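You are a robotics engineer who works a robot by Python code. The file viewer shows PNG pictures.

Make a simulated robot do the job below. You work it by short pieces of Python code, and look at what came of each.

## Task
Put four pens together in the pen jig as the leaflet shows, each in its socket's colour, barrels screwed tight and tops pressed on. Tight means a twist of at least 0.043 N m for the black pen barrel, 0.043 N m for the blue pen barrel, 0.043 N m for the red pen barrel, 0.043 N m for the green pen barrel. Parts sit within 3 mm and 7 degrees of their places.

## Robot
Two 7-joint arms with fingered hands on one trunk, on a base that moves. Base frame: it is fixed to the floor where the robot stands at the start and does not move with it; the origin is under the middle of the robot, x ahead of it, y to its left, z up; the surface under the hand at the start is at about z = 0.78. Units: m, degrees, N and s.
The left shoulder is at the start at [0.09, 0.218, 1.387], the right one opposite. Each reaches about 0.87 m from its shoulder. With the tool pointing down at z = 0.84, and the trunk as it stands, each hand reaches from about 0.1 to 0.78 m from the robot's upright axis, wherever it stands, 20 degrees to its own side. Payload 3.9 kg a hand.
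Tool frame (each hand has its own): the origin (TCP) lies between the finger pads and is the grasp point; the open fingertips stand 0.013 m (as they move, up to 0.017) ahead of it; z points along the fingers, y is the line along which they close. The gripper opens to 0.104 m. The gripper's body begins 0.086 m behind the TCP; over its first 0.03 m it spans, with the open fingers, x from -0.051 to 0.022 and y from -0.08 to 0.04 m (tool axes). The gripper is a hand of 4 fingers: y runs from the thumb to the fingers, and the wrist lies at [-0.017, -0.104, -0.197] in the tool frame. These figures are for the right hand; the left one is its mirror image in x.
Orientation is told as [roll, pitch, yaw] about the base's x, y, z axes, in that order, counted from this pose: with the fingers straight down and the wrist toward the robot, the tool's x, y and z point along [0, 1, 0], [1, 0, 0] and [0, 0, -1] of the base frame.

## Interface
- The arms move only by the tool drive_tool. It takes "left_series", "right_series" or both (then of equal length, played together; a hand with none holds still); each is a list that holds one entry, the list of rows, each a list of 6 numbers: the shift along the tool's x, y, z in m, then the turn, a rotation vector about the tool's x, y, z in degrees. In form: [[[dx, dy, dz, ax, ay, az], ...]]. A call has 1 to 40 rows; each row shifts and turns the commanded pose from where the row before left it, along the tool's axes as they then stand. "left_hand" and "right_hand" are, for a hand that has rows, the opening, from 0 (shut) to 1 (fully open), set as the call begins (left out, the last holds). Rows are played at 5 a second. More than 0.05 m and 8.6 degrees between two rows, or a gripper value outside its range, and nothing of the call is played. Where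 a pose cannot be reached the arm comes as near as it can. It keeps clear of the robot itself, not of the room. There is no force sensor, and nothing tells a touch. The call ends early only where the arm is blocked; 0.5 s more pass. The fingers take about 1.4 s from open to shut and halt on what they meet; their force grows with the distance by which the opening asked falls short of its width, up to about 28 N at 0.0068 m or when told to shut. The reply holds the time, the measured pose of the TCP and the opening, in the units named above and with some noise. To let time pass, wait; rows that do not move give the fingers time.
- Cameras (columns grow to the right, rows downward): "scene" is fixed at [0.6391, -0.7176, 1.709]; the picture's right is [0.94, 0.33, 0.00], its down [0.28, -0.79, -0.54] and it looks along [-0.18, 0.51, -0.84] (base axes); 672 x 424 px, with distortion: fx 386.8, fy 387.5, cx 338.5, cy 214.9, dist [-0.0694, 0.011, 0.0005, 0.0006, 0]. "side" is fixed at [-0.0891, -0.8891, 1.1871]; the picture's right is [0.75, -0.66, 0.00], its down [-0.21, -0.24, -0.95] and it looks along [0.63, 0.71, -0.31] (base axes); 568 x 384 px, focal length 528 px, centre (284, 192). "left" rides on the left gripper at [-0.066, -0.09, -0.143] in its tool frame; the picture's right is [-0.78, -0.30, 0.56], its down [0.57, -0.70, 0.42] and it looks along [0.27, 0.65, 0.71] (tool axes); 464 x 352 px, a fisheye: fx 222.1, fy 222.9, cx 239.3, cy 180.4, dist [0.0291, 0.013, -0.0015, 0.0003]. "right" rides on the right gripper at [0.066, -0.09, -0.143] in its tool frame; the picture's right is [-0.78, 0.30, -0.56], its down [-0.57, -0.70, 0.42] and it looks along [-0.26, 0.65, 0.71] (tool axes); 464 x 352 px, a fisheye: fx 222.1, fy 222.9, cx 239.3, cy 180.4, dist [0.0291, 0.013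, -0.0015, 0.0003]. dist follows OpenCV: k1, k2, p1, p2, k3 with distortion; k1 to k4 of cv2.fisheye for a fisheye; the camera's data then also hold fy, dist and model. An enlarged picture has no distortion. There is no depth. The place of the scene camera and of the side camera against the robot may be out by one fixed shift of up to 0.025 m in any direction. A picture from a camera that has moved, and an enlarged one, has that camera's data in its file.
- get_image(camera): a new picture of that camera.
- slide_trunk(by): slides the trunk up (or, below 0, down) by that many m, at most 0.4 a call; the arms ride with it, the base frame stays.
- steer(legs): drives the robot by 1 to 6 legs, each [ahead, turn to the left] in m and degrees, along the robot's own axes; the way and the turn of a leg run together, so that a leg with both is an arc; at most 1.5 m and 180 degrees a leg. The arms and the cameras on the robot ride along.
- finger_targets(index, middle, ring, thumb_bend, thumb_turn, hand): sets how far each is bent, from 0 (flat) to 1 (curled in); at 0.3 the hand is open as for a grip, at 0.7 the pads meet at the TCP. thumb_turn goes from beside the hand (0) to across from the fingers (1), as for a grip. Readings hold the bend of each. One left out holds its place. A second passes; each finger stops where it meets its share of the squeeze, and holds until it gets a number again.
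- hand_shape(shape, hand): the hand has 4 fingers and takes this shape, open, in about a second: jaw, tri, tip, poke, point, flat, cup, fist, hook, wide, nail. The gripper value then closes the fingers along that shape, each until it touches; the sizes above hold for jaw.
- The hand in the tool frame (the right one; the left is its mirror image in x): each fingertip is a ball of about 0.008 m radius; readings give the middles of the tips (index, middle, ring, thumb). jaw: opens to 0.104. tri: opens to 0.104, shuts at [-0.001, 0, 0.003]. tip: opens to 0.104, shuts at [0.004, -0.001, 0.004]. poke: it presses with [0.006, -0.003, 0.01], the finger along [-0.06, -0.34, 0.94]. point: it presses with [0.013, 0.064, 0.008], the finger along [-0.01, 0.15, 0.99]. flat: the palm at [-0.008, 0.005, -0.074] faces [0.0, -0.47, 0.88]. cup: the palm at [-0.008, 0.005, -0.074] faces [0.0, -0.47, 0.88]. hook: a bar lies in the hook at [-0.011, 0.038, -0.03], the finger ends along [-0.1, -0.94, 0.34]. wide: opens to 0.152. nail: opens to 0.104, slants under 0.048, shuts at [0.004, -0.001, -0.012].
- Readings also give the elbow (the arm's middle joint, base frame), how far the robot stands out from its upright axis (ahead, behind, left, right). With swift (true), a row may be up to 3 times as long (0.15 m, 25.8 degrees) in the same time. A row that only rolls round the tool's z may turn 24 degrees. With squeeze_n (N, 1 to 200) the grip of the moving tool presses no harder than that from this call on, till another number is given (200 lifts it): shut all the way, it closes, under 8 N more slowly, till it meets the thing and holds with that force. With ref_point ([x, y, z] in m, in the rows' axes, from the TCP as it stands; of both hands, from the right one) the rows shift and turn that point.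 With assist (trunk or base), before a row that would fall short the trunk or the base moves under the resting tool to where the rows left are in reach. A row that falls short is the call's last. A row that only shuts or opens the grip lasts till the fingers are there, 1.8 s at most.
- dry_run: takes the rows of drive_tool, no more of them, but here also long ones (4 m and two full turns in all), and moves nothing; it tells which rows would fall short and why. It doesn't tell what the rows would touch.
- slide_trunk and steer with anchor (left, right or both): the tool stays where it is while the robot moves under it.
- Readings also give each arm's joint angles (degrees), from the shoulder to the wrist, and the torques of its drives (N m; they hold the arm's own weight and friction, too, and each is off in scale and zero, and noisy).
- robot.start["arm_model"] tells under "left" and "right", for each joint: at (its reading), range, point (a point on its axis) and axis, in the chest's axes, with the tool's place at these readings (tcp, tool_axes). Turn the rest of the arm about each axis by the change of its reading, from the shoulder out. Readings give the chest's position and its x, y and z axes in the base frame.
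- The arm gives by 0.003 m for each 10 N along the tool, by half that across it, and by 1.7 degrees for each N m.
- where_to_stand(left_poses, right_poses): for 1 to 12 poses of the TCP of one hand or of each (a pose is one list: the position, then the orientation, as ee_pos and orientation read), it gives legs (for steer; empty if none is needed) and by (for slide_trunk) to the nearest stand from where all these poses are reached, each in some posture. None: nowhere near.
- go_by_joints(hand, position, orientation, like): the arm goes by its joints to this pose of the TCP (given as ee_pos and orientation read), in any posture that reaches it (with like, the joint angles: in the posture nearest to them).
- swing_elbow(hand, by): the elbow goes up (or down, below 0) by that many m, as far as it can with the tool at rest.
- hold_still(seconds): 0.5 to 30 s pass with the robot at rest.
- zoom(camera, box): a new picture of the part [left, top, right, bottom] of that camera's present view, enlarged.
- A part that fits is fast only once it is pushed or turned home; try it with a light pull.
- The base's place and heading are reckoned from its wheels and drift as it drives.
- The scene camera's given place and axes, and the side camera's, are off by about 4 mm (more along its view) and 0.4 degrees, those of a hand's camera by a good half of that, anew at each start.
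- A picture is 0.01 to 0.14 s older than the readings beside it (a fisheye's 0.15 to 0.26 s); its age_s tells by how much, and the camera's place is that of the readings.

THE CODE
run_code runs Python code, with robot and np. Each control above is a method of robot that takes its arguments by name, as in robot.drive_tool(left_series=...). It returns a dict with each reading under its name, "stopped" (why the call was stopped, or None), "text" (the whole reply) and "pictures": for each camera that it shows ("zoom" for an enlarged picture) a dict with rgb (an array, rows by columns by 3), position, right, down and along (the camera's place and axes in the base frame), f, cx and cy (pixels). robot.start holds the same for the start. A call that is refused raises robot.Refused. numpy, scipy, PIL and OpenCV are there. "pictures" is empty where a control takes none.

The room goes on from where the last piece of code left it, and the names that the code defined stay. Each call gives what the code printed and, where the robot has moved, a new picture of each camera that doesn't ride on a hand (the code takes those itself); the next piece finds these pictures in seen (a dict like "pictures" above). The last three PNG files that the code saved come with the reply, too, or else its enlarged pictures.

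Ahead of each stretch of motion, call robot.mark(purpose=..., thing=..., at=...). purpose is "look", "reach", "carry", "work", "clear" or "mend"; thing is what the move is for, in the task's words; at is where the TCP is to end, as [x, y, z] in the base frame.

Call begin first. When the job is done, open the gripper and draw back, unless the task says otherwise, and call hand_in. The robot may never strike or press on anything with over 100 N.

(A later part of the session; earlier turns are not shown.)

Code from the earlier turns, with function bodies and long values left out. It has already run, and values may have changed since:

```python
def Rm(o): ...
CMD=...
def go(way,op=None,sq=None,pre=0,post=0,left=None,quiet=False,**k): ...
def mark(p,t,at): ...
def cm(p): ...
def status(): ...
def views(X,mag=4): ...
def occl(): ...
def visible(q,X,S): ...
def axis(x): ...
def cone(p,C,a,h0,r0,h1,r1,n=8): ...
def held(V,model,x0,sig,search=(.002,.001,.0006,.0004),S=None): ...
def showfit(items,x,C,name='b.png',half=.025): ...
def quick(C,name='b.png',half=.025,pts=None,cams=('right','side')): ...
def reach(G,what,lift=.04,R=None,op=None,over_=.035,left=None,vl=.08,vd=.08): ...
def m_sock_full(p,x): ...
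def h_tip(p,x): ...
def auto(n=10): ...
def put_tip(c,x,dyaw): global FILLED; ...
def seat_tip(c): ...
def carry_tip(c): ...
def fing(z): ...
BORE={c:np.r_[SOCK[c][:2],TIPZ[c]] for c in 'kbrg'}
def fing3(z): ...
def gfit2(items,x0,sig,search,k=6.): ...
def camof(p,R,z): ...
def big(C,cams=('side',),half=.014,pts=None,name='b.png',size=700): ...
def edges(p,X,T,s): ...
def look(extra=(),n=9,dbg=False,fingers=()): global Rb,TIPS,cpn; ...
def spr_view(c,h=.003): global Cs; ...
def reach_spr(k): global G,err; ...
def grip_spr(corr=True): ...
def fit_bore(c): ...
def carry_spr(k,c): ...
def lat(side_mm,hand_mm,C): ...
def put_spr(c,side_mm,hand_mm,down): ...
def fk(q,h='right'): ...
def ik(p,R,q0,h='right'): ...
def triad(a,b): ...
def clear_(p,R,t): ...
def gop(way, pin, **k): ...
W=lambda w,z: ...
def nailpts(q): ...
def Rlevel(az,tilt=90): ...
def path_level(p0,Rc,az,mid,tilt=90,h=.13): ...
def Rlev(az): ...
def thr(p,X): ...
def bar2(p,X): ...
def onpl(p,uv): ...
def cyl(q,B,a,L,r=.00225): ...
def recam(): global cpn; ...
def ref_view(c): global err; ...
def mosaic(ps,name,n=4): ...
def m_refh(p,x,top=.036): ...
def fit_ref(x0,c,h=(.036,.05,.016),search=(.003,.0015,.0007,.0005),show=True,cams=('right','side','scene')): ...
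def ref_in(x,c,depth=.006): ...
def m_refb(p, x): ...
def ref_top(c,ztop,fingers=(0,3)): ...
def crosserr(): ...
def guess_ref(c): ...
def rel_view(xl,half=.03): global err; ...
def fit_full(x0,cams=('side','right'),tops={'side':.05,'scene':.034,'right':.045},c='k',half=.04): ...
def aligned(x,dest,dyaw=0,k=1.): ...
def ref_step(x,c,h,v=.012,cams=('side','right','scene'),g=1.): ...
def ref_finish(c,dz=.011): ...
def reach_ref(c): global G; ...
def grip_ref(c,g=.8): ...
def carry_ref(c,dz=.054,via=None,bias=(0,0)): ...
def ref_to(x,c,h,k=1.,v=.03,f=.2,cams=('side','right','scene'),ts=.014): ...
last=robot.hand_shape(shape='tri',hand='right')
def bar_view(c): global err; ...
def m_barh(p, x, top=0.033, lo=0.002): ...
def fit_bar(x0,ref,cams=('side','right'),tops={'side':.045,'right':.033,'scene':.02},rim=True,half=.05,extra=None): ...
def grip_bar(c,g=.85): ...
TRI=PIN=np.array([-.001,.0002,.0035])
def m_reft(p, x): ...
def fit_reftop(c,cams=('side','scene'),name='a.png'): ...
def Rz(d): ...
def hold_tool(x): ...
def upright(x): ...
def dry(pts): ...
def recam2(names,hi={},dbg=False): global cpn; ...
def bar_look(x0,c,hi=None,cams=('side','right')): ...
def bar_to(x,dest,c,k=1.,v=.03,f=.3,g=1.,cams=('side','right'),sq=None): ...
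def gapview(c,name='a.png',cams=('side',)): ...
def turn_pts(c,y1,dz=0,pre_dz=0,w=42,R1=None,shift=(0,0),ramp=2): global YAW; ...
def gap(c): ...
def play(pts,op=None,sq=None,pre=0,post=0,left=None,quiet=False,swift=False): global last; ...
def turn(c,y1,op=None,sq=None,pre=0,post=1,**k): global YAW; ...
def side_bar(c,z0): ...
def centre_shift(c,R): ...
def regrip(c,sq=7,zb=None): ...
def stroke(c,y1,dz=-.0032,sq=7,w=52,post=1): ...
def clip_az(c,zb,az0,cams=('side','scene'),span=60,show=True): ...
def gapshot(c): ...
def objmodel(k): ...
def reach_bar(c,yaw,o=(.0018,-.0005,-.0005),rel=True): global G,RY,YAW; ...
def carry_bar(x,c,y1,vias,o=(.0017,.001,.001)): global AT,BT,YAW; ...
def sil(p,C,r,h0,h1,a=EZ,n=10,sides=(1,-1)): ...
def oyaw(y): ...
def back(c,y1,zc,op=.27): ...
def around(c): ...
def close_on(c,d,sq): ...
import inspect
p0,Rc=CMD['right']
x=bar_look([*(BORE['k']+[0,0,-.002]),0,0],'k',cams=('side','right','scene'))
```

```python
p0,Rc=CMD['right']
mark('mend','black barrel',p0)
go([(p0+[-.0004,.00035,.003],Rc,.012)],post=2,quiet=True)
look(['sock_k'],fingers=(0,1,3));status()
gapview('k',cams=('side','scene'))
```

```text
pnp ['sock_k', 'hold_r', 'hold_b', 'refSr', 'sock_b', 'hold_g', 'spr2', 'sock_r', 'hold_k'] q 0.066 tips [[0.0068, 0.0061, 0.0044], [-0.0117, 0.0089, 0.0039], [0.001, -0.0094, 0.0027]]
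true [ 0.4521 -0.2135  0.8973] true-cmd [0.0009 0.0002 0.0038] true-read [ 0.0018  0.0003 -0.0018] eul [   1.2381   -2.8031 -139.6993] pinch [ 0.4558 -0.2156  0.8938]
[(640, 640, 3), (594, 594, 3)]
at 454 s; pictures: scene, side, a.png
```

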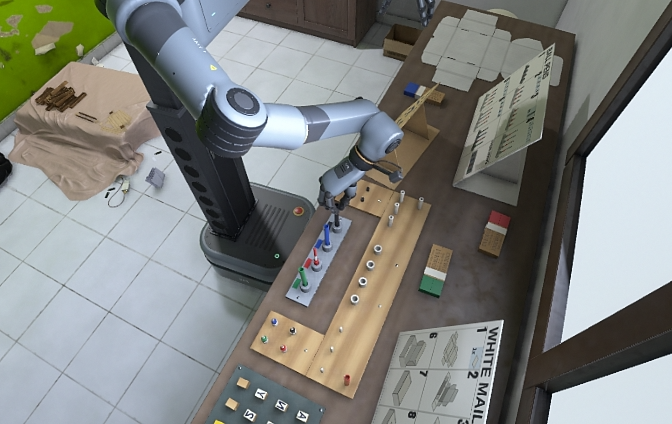

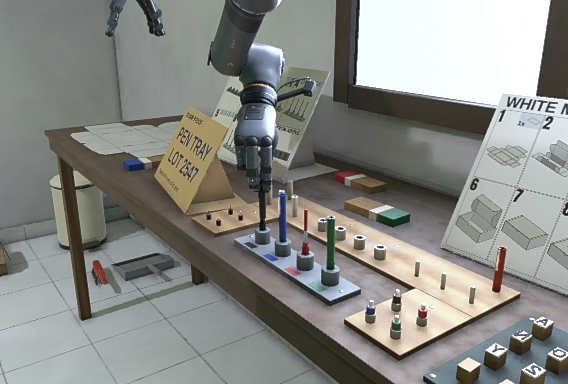

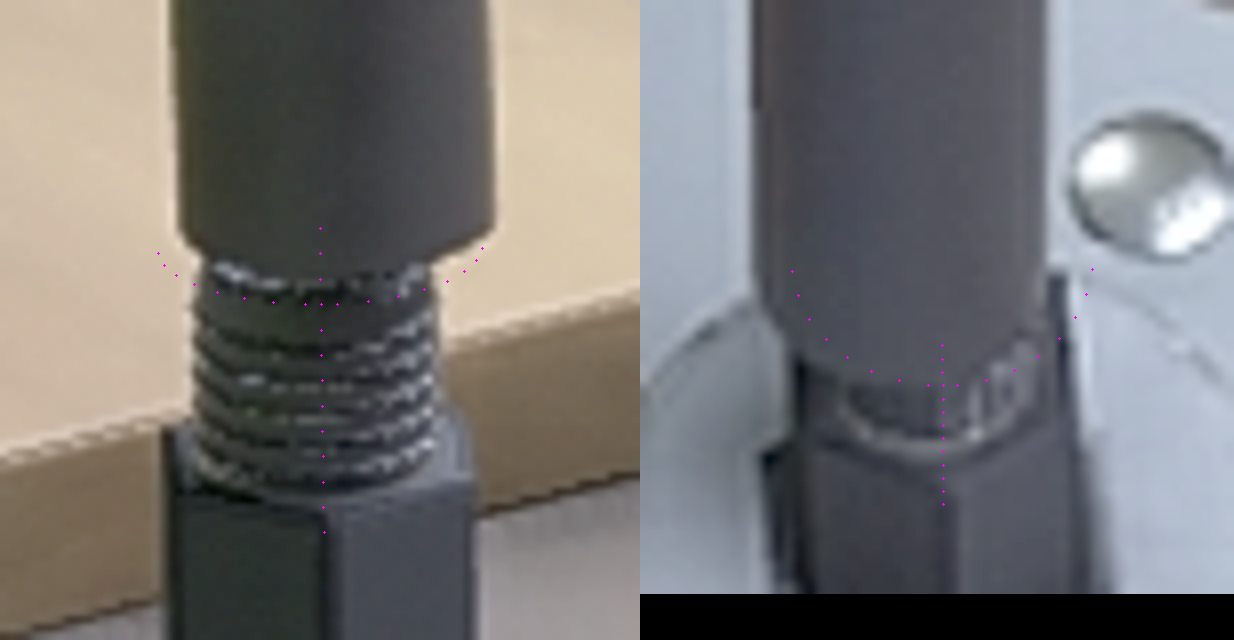

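```python
p0,Rc=CMD['right']
go([(p0+[.0006,.0019,0],Rc,.01)],post=2,quiet=True)
x=bar_look([*(BORE['k']+[0,0,.0015]),0,0],'k',cams=('side','right','scene'))
gapview('k',cams=('side','scene'))
```

```text
pnp ['sock_k', 'hold_r', 'hold_b', 'refSr', 'sock_b', 'hold_g', 'spr2', 'sock_r', 'hold_k'] q 0.064 tips [[0.0068, 0.006, 0.0045], [-0.0117, 0.0089, 0.0039], [0.001, -0.0094, 0.0027]]
true [ 0.4527 -0.2112  0.8971] true-cmd [0.001  0.0006 0.0036] true-read [ 0.0019  0.0008 -0.0006] eul [   1.2606   -2.8087 -139.7131] pinch [ 0.4564 -0.2133  0.8936]
0.0001 [0.7, 0.69, 1.0, 0.7, 1.0]
recam [-0.3 -0.2 -0.   2.6  1.   3.2] 0.049
q 0.116 bottom [-0.1  0.4  1. ] top [-1.3  1.6 70.9] tilt [-1.  1.]
scaled 0.9214354995150339
axis in tool [-2.5  2.9  2.7] [-0.1  2.9]
[(640, 640, 3), (594, 594, 3)]
at 455 s; pictures: scene, side, b.png, a.png
```

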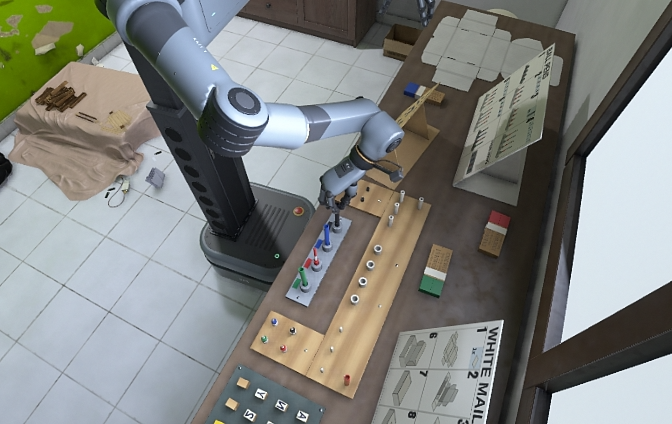

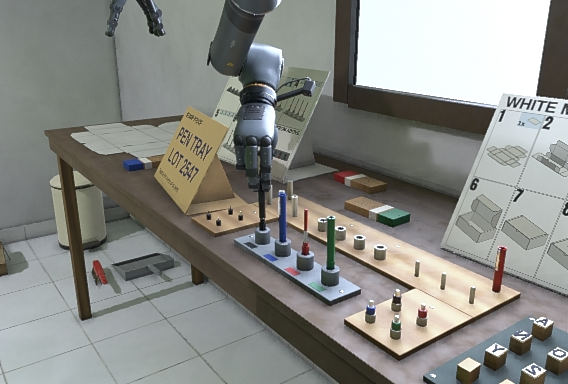

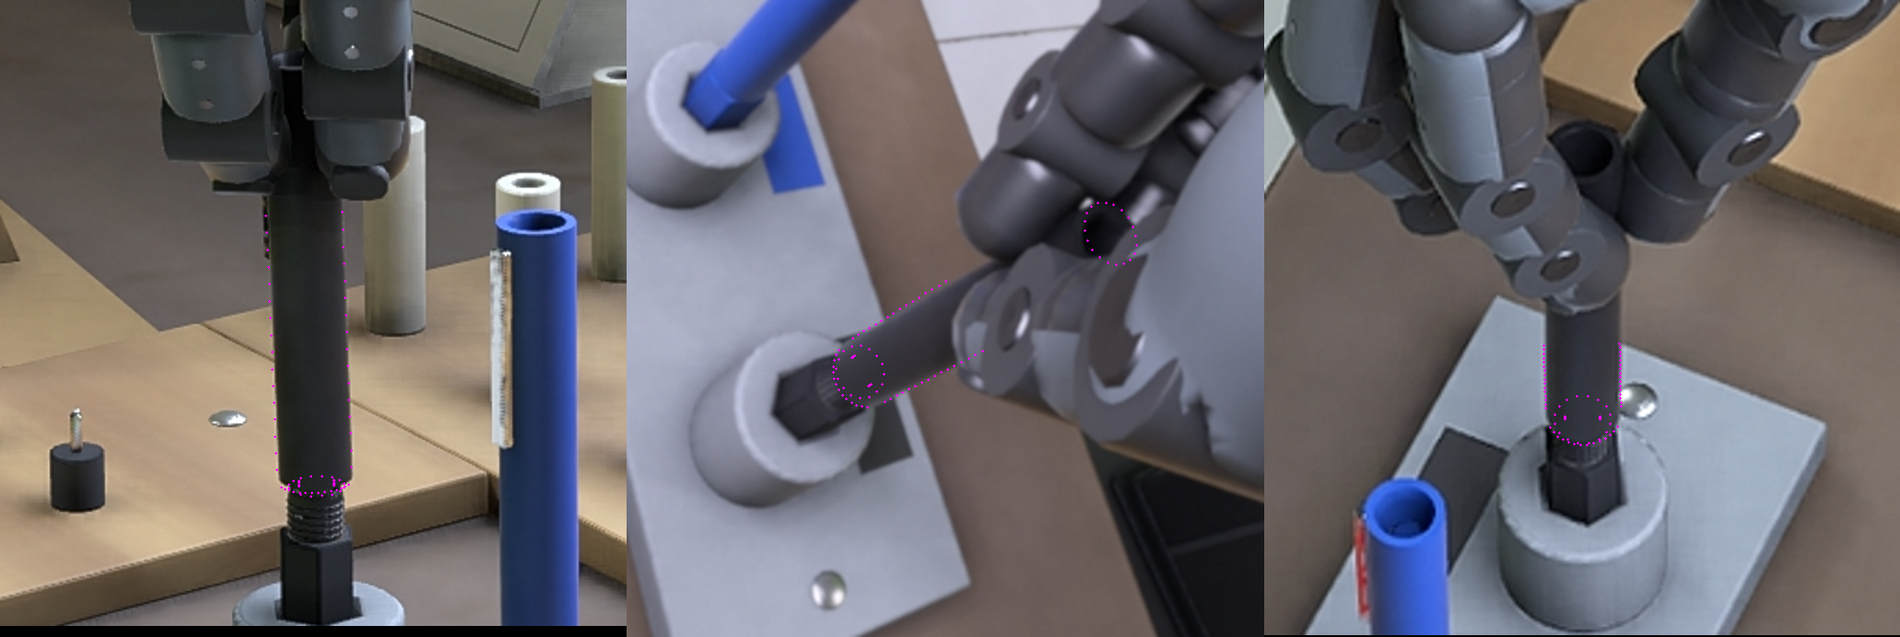

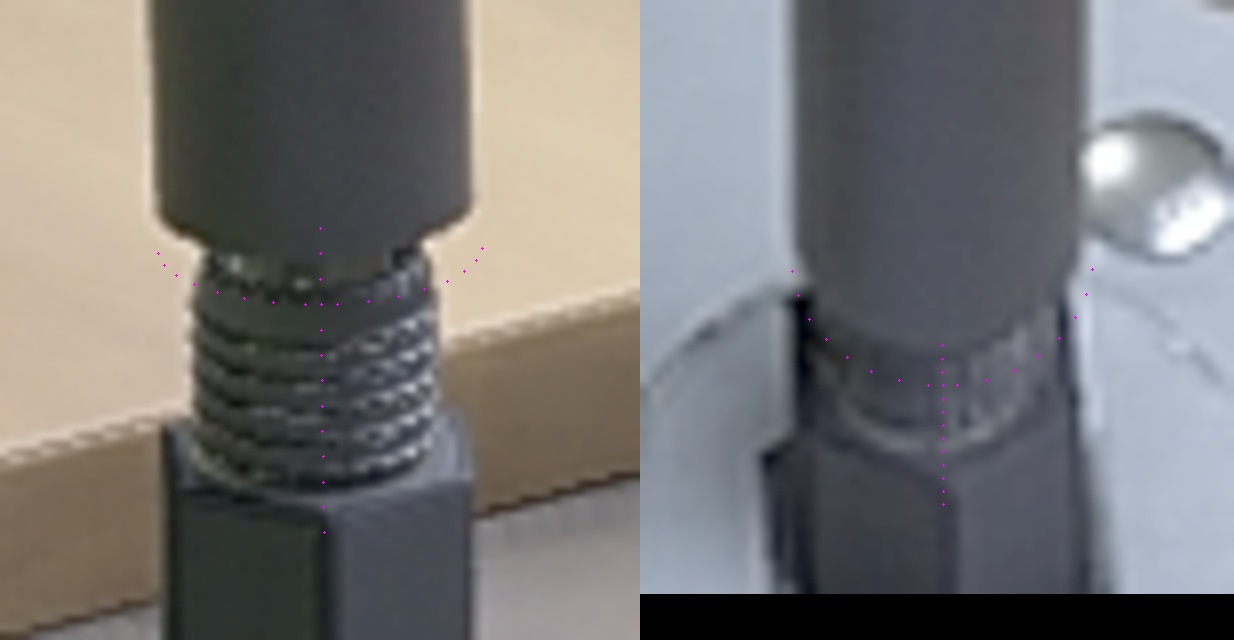

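```python
p0,Rc=CMD['right']
mark('carry','black barrel',p0-[0,0,.0036])
go([(p0+[0,0,-.0036],Rc,.012)],post=2,quiet=True)
look(['sock_k'],fingers=(0,1,3));status()
gapview('k',cams=('side','scene'))
```

```text
pnp ['sock_k', 'hold_r', 'hold_b', 'refSr', 'sock_b', 'hold_g', 'spr2', 'sock_r', 'hold_k'] q 0.065 tips [[0.0068, 0.006, 0.0045], [-0.0117, 0.0089, 0.0039], [0.001, -0.0094, 0.0027]]
true [ 0.4533 -0.2109  0.8932] true-cmd [0.0015 0.001  0.0032] true-read [ 0.0012  0.0009 -0.0008] eul [   1.2219   -2.7907 -139.6965] pinch [ 0.457  -0.2129  0.8896]
[(640, 640, 3), (594, 594, 3)]
at 456 s; pictures: scene, side, a.png
```

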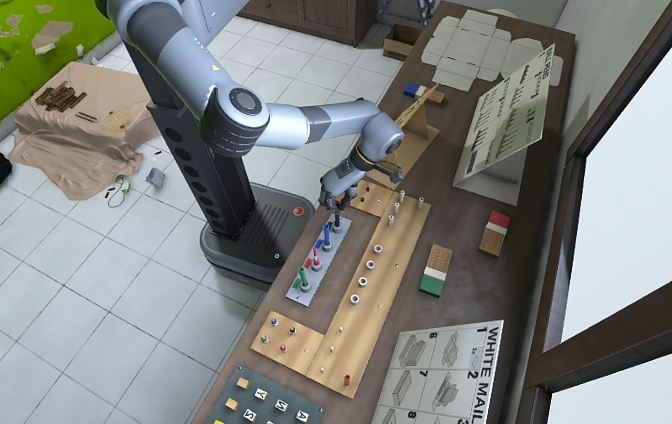

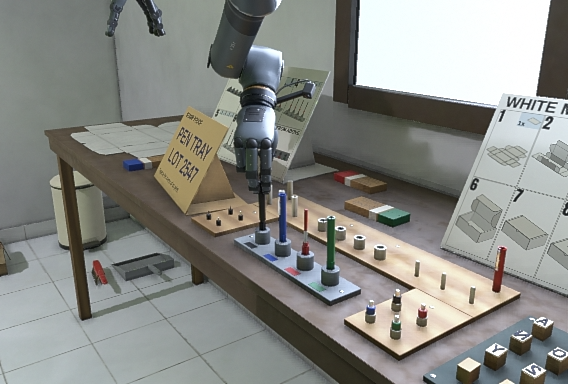

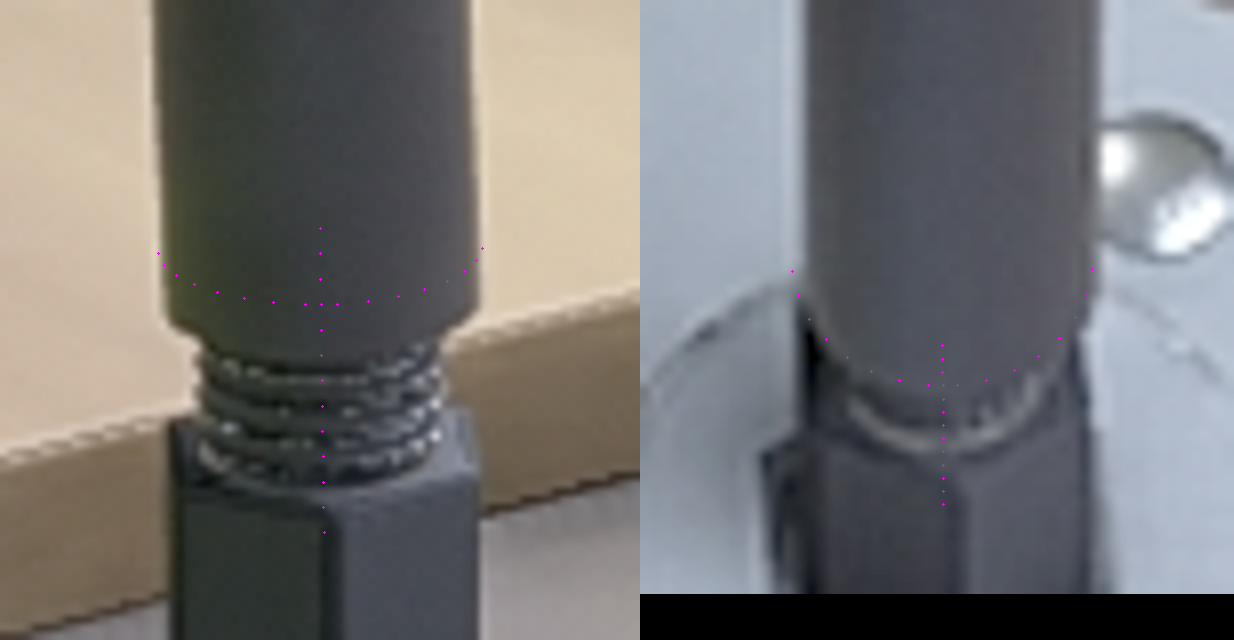

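```python
mark('work','black barrel',CMD['right'][0]-[0,0,.0035])
turn('k',-105,pre_dz=-.0018,dz=-.0016,w=52,R1=Rm([0,0,-105]))
look(['sock_k'],fingers=(0,1,3));status();print(CMD['right'][0],last['right_fingertips'])
gapview('k',cams=('side',))
clip_az('k',.831,143)
```

```text
yaw -105 rows 36 t 463.4 ori [0.0, -0.1, -104.3] w 0.0009 q [6.4, -0.9, -24.3, 84.2, -28.1, -113.2, 124.2] tq [8.21, -2.92, 0.36, 7.02, -1.18, -0.44, -0.1] None
pnp ['sock_k', 'hold_r', 'refSr', 'hold_b', 'hold_g', 'sock_r', 'hold_k', 'sock_g', 'bar_r'] q 0.071 tips [[0.0068, 0.0062, 0.004], [-0.011, 0.0099, 0.0039], [0.0005, -0.0086, 0.0031]]
true [ 0.4509 -0.2095  0.89  ] true-cmd [0.0003 0.0001 0.0032] true-read [ 0.0013 -0.0005 -0.0012] eul [  -0.2097   -0.0407 -104.5756] pinch [ 0.4547 -0.2092  0.8864]
[ 0.4506 -0.2096  0.8867] [[0.0069, 0.0059, 0.0044], [-0.0111, 0.0099, 0.004], [-0.0305, -0.0049, -0.0631], [0.0005, -0.0086, 0.0031]]
[(640, 640, 3)]
[(648, 648, 3), (592, 592, 3)]
at 463 s; pictures: scene, side, a.png, c.png
```

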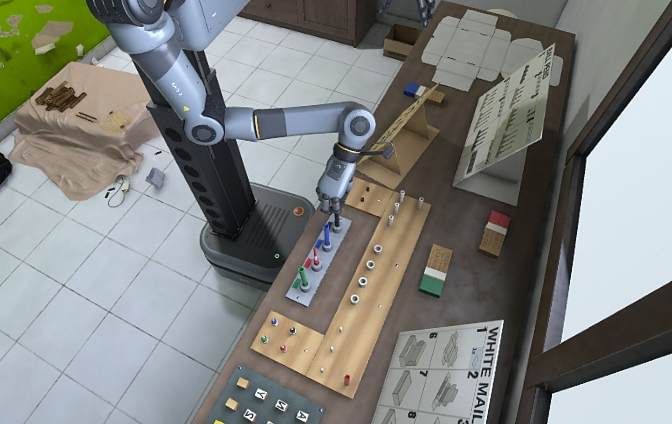

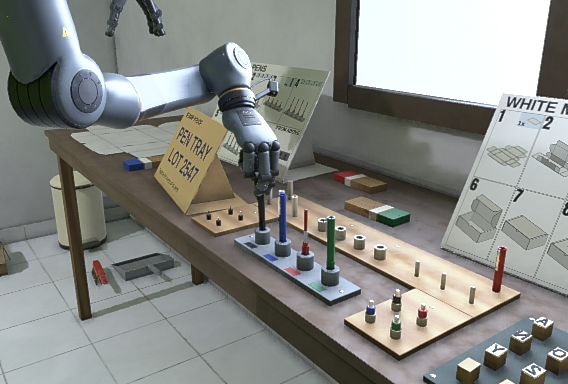

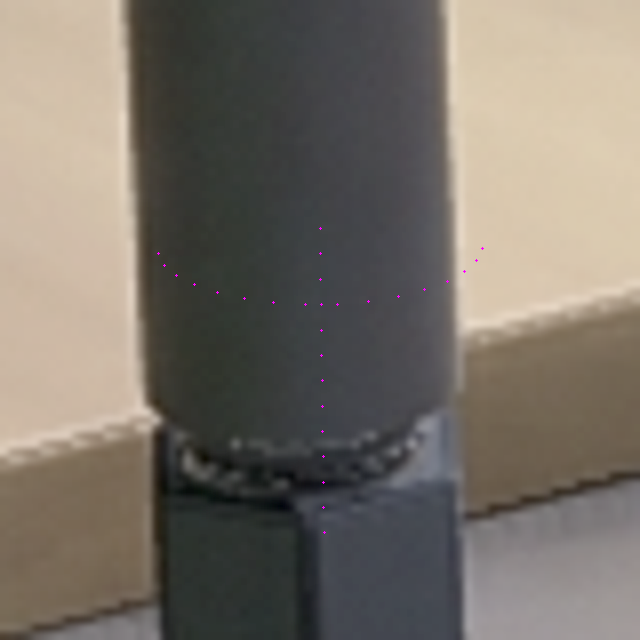

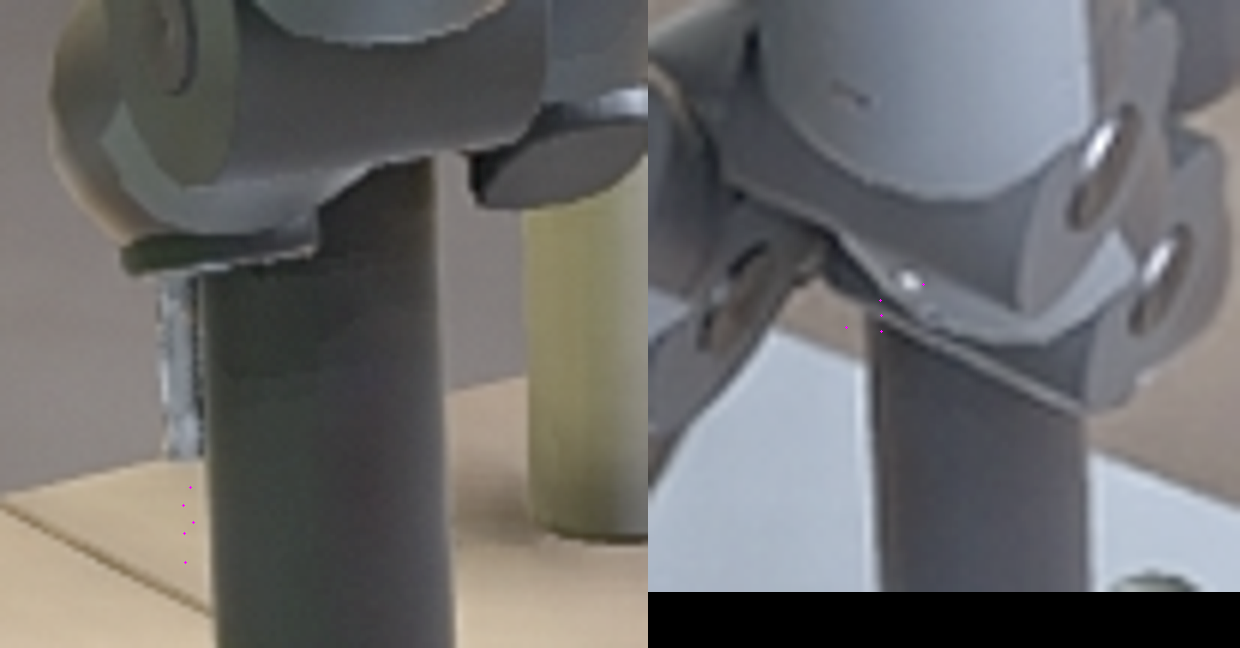

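```python
back('k',165,.8882)
look(['sock_k'],fingers=(0,1,3));p,R=status()
x=fit_bar([*BORE['k'][:2],BORE['k'][2]-.0057,0,0],BORE['k'],rim=True)
e=R.T@(x[:3]+axis(x)*.058-p)-TRI;print('axis - centre (tool)',(e*1e3).round(1))
gapview('k',cams=('side',))
```

```text
yaw 165 rows 19 t 468.9 ori [-0.4, 0.0, 165.3] w 0.0286 q [52.6, 49.2, -77.6, 84.0, 103.8, -85.2, -126.1] tq [14.18, 5.26, 7.73, 1.63, -0.23, -0.57, 0.06] None
pnp ['sock_k', 'refSr', 'sock_b', 'sock_r', 'sock_g', 'spr4', 'spr3'] q 0.041 tips [[0.0088, 0.0223, 0.0036], [-0.0112, 0.0227, 0.004], [-0.001, -0.0236, 0.0025]]
true [ 0.4495 -0.2136  0.8928] true-cmd [0.002  0.0006 0.0046] true-read [ 0.0024 -0.0002 -0.0006] eul [ -0.3041  -0.0985 165.2971] pinch [ 0.4491 -0.2175  0.8898]
q 0.106 bottom [-0.2 -0.1 -5.9] top [-1.1  0.  64.1] tilt [-0.8  0.1]
axis - centre (tool) [0.3 0.5 1.7]
[(640, 640, 3)]
at 469 s; pictures: scene, side, b.png, a.png
```

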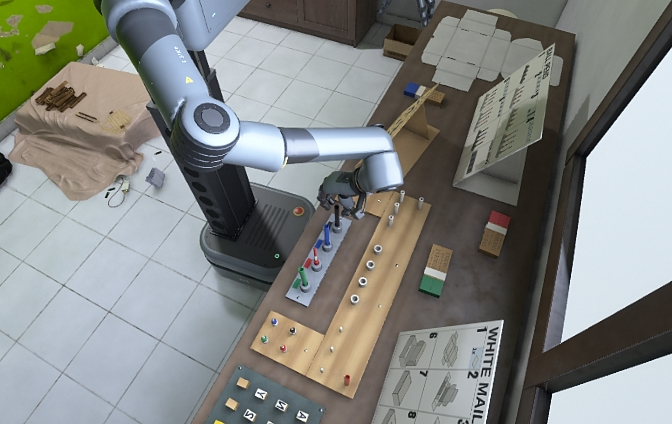

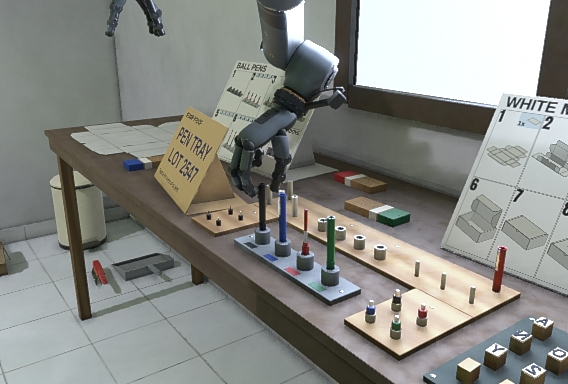

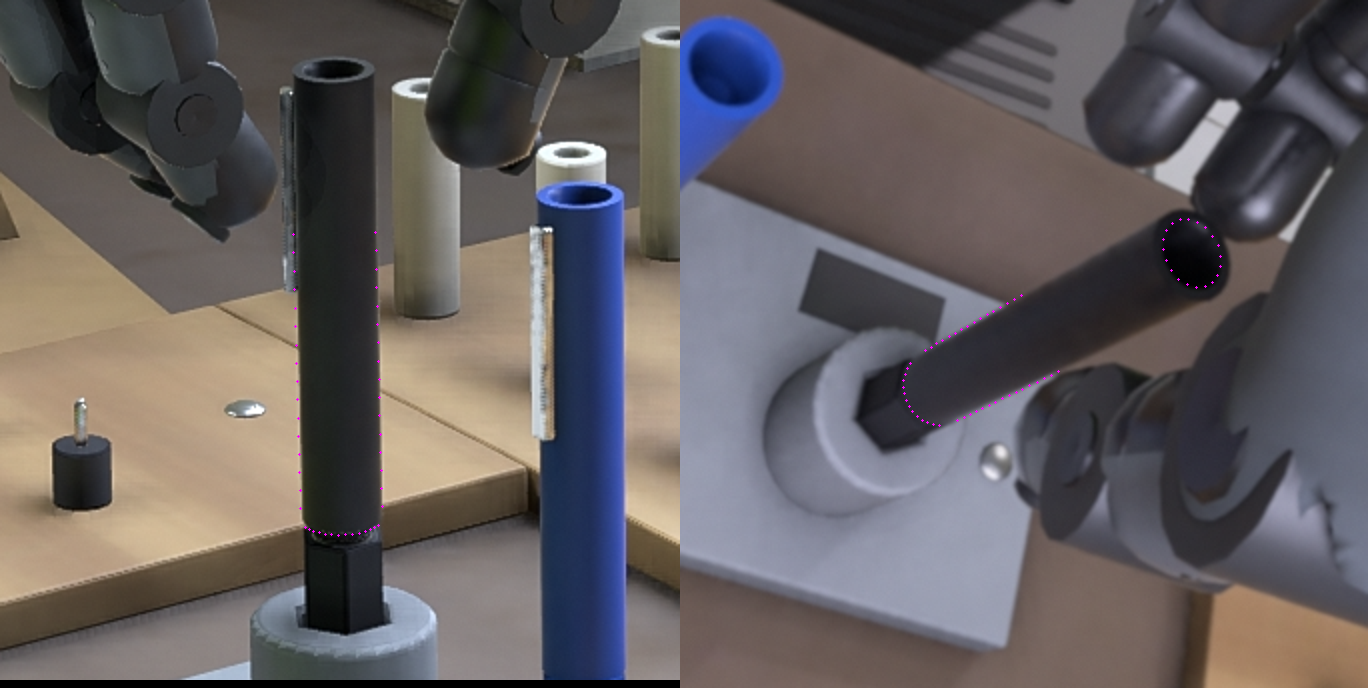

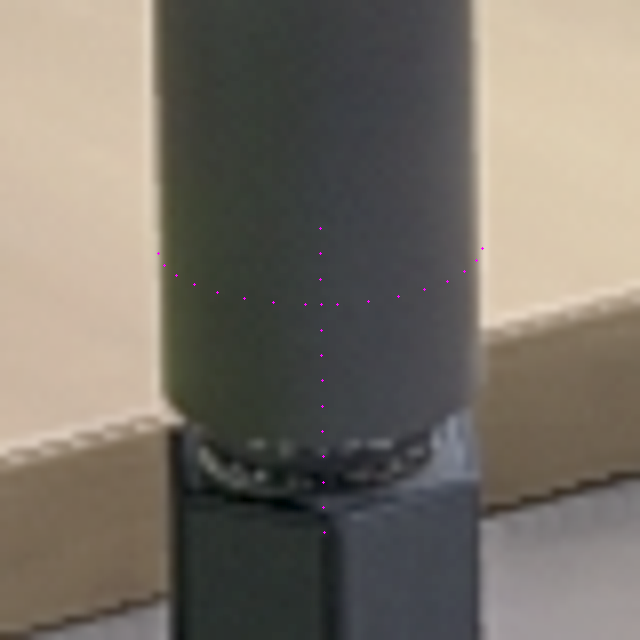

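```python
close_on('k',np.array([0,0,-.0012]),7)
turn('k',-105,dz=-.001,w=55)
gapview('k',cams=('side',),name='c.png')
print(CMD['right'][0],last['right_fingertips'])
back('k',225,.8868)
look(['sock_k'],fingers=(0,1,3));p,R=status()
x=fit_bar([*BORE['k'][:2],BORE['k'][2]-.0064,0,0],BORE['k'],rim=True)
e=R.T@(x[:3]+axis(x)*.058-p)-TRI;print('axis - centre (tool)',(e*1e3).round(1))
gapview('k',cams=('side',))
```

```text
w 0.0027 [[0.008, 0.0087, 0.0045], [-0.0107, 0.009, 0.0037], [-0.0304, -0.007, -0.0539], [0.0004, -0.0132, 0.0027]]
yaw -105 rows 27 t 476.9 ori [-0.5, 0.2, -104.4] w 0.001 q [6.8, 0.9, -24.9, 84.9, -25.7, -113.9, 124.6] tq [8.91, -2.19, 1.3, 7.08, -1.36, -0.37, -0.02] None
[(640, 640, 3)]
[ 0.4497 -0.2134  0.886 ] [[0.0083, 0.0109, 0.0043], [-0.0111, 0.0069, 0.0043], [-0.0302, -0.0042, -0.0632], [-0.0004, -0.0097, 0.0018]]
yaw 225 rows 23 t 483.9 ori [-0.4, -0.2, -134.6] w 0.0266 q [62.7, 43.6, -95.6, 92.7, 84.4, -92.7, -160.6] tq [14.23, 3.81, 7.6, 1.08, -0.44, -0.9, 0.05] None
pnp ['sock_k', 'hold_r', 'refSr', 'hold_b', 'sock_b', 'hold_g', 'sock_r', 'hold_k', 'sock_g'] q 0.07 tips [[0.0101, 0.0221, 0.0046], [-0.0112, 0.022, 0.0035], [0.0003, -0.0226, 0.0024]]
true [ 0.4499 -0.2148  0.8889] true-cmd [ 0.0011 -0.0002  0.0021] true-read [ 0.002   0.0002 -0.0026] eul [  -0.4765   -0.2544 -134.6902] pinch [ 0.4537 -0.2182  0.8854]
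q 0.09 bottom [-0.1 -0.  -8. ] top [ 0.8  0.2 62. ] tilt [0.7 0.1]
axis - centre (tool) [ 0.1 -2.3 -0.1]
[(640, 640, 3)]
at 484 s; pictures: scene, side, c.png, b.png, a.png
```

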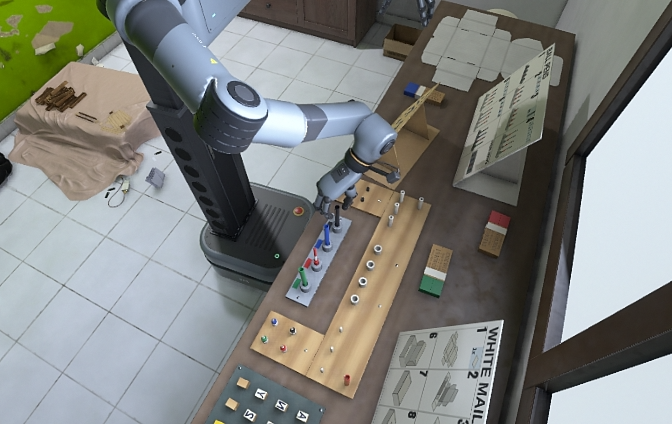

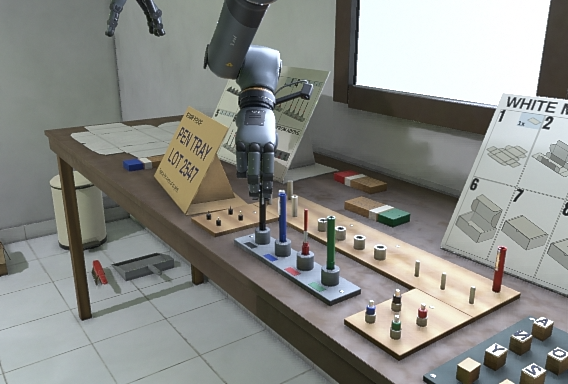

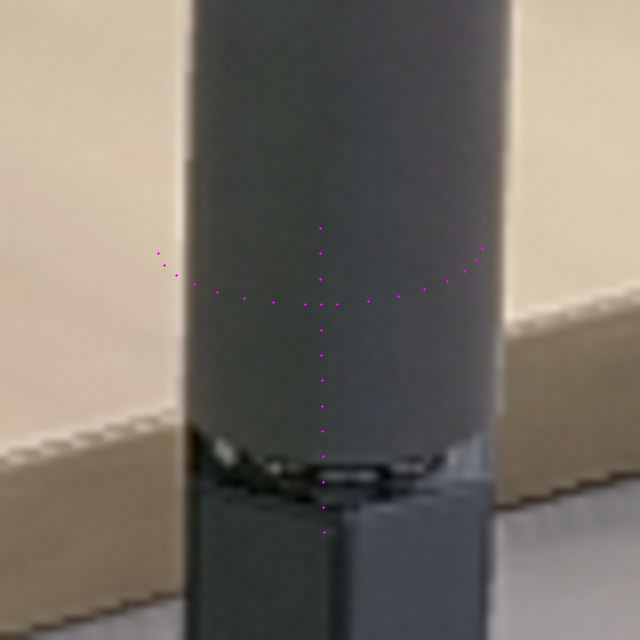

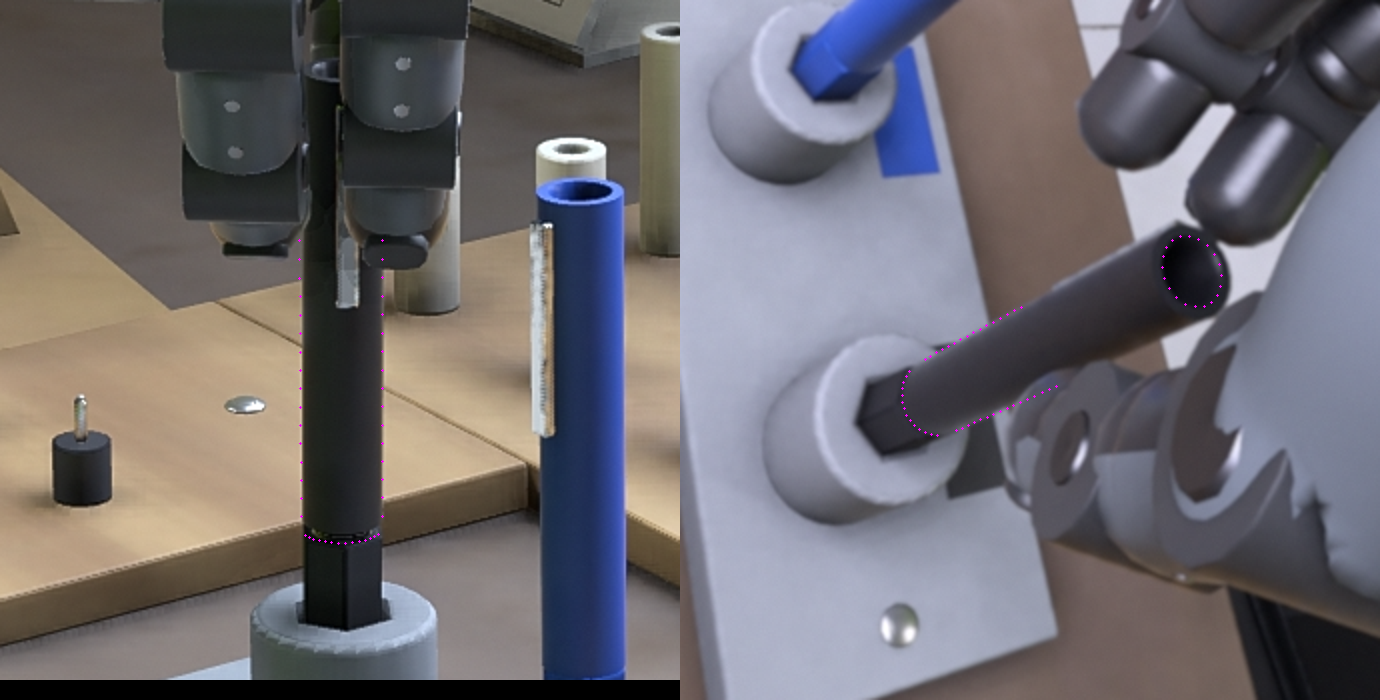

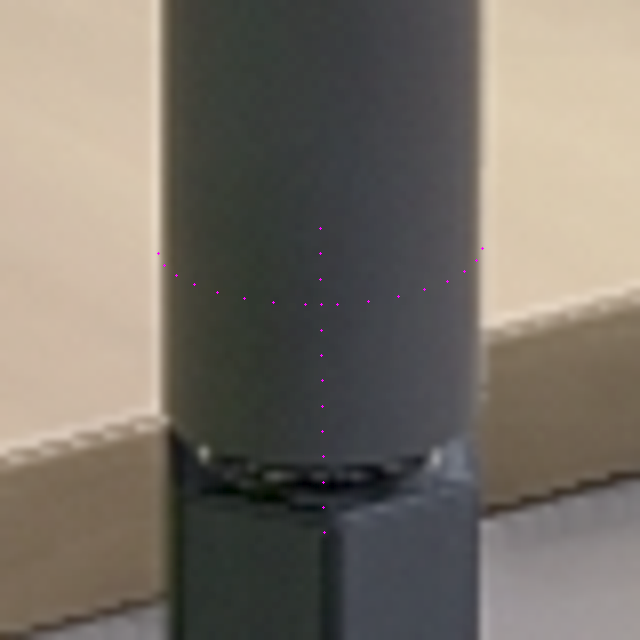

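```python
close_on('k',R@np.array([0,-.0016,0]),7)
turn('k',-105,dz=-.002,w=55)
gapview('k',cams=('side',),name='c.png')
print(CMD['right'][0],last['right_fingertips'])
back('k',228,.8862)
look(['sock_k'],fingers=(0,1,3));p,R=status()
x=fit_bar([*BORE['k'][:2],BORE['k'][2]-.0074,0,0],BORE['k'],rim=True)
e=R.T@(x[:3]+axis(x)*.058-p)-TRI;print('axis - centre (tool)',(e*1e3).round(1))
gapview('k',cams=('side',))
```

```text
w 0.0035 [[0.0071, 0.0066, 0.0039], [-0.0109, 0.0077, 0.0045], [-0.0295, -0.0075, -0.0547], [0.0003, -0.0122, 0.0038]]
yaw -105 rows 32 t 492.2 ori [0.0, 0.2, -104.5] w 0.0026 q [7.2, 2.7, -27.0, 85.1, -23.0, -114.3, 127.1] tq [8.43, -2.3, 1.05, 6.97, -1.2, -0.44, 0.03] None
[(640, 640, 3)]
[ 0.4501 -0.2118  0.8848] [[0.0067, 0.0062, 0.0037], [-0.0109, 0.0077, 0.0045], [-0.0297, -0.0044, -0.0638], [0.0011, -0.0117, 0.0026]]
yaw 228 rows 23 t 499.7 ori [-0.3, 0.0, -131.7] w 0.0288 q [65.3, 43.5, -99.4, 93.9, 84.7, -90.5, -161.8] tq [13.63, 4.73, 7.19, 1.07, -0.65, -0.81, 0.06] None
pnp ['sock_k', 'hold_r', 'refSr', 'hold_b', 'sock_b', 'hold_g', 'sock_r', 'hold_k', 'sock_g'] q 0.069 tips [[0.0091, 0.022, 0.003], [-0.0107, 0.0221, 0.0038], [-0.0003, -0.0225, 0.003]]
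true [ 0.4509 -0.2154  0.8885] true-cmd [ 0.002  -0.0009  0.0023] true-read [ 0.0028 -0.0011 -0.0018] eul [  -0.3645   -0.0579 -131.7188] pinch [ 0.4543 -0.2182  0.8855]
q 0.054 bottom [-0.   0.1 -7.7] top [-0.2 -0.2 62.3] tilt [-0.1 -0.3]
axis - centre (tool) [-1.5 -1.4 -0.8]
[(640, 640, 3)]
at 500 s; pictures: scene, side, c.png, b.png, a.png
```

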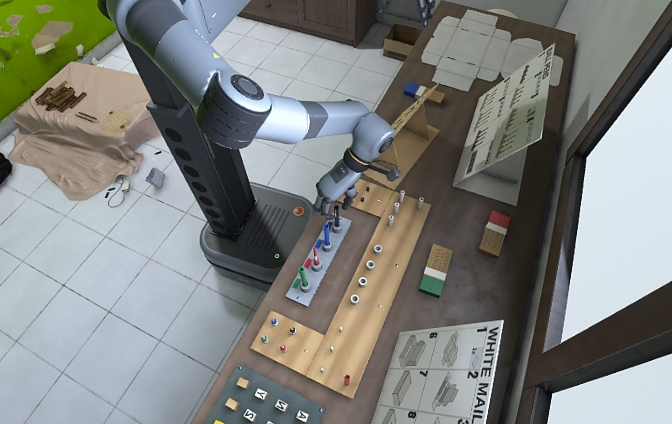

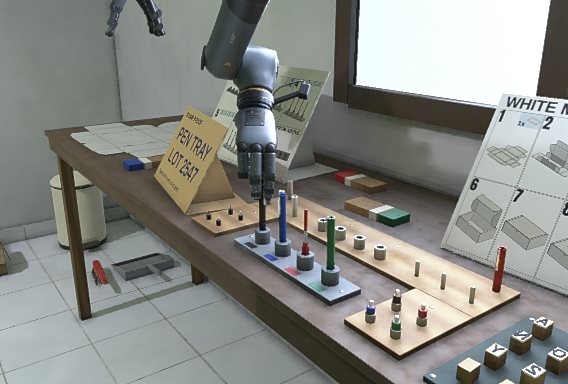

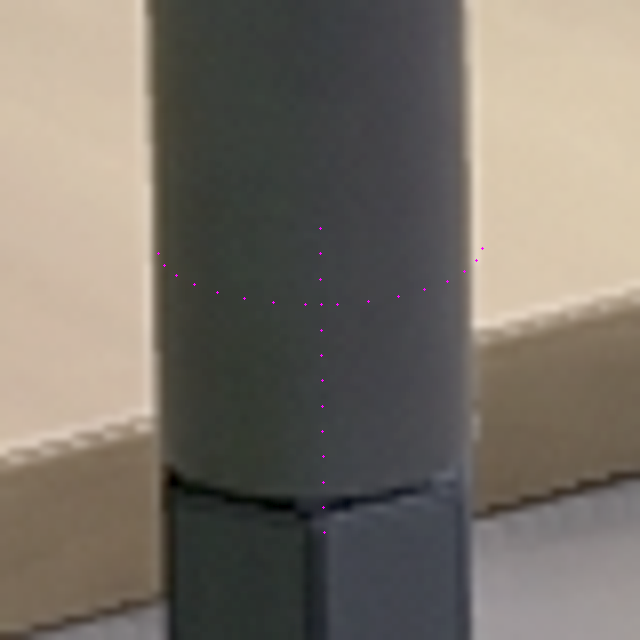

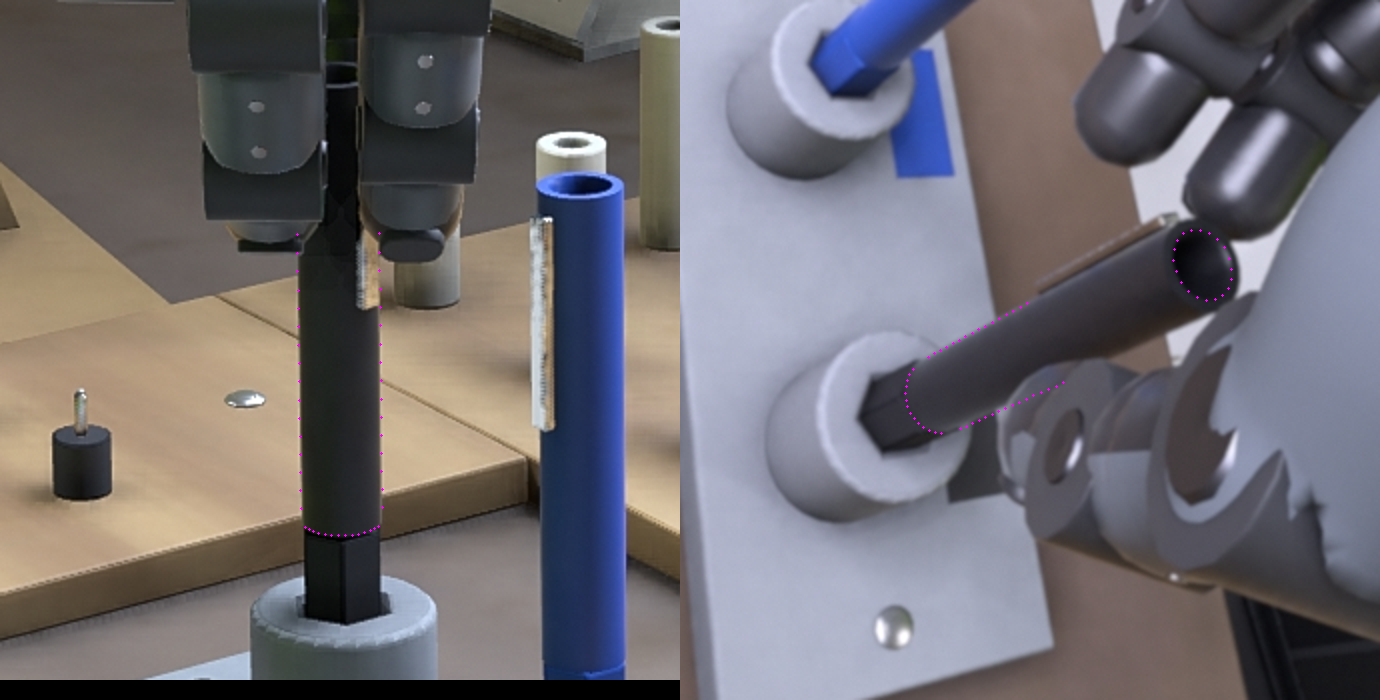

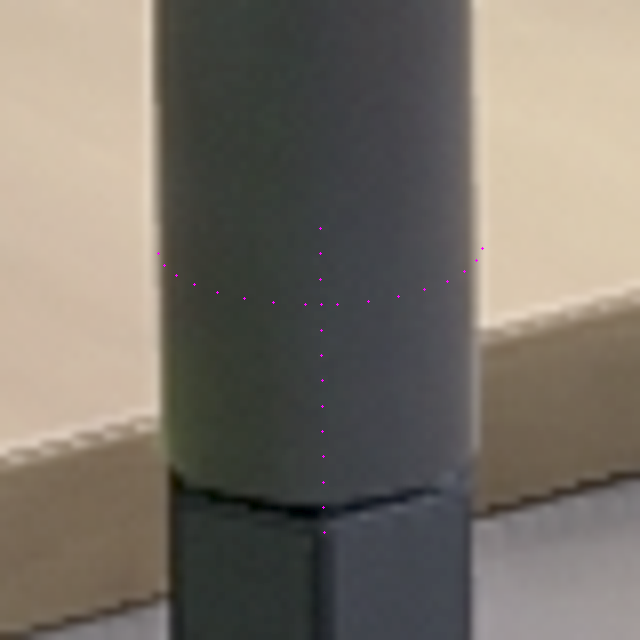

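```python
close_on('k',R@np.array([-.0011,-.001,0]),14)
turn('k',-20,dz=-.0014,w=52,post=2)
gapview('k',cams=('side',))
look(['sock_k'],fingers=(0,1,3));p,R=status();print(last['right_fingertips'])
clip_az('k',.827,104)
big(np.r_[BORE['k'][:2],.875],cams=('right','scene'),half=.03,size=640,name='b.png')
```

```text
w 0.0044 [[0.0084, 0.0107, 0.0053], [-0.0105, 0.0067, 0.0035], [-0.0304, -0.0073, -0.0533], [-0.0002, -0.0151, 0.0034]]
yaw -20 rows 26 t 506.9 ori [0.1, 0.0, -19.5] w 0.0032 q [-5.2, 40.2, -43.1, 112.5, -11.6, -67.3, 76.3] tq [3.61, 4.43, 5.09, 5.36, -1.21, -0.47, 0.04] None
[(640, 640, 3)]
pnp ['sock_k', 'spr2', 'spr1', 'spr4', 'spr3', 'hold_r'] q 0.078 tips [[0.0066, 0.0037, 0.0029], [-0.0114, 0.0092, 0.0044], [0.0, -0.0104, 0.0023]]
true [ 0.4487 -0.211   0.8882] true-cmd [0.0014 0.0008 0.0034] true-read [0.0016 0.0004 0.0004] eul [  0.133    0.0746 -19.6095] pinch [ 0.4466 -0.2067  0.8856]
[[0.0066, 0.0035, 0.003], [-0.0114, 0.0092, 0.0042], [-0.0307, -0.0044, -0.0658], [0.0, -0.0103, 0.0023]]
[(648, 648, 3), (592, 592, 3)]
[(816, 816, 3), (700, 700, 3)]
at 507 s; pictures: scene, side, a.png, c.png, b.png
```

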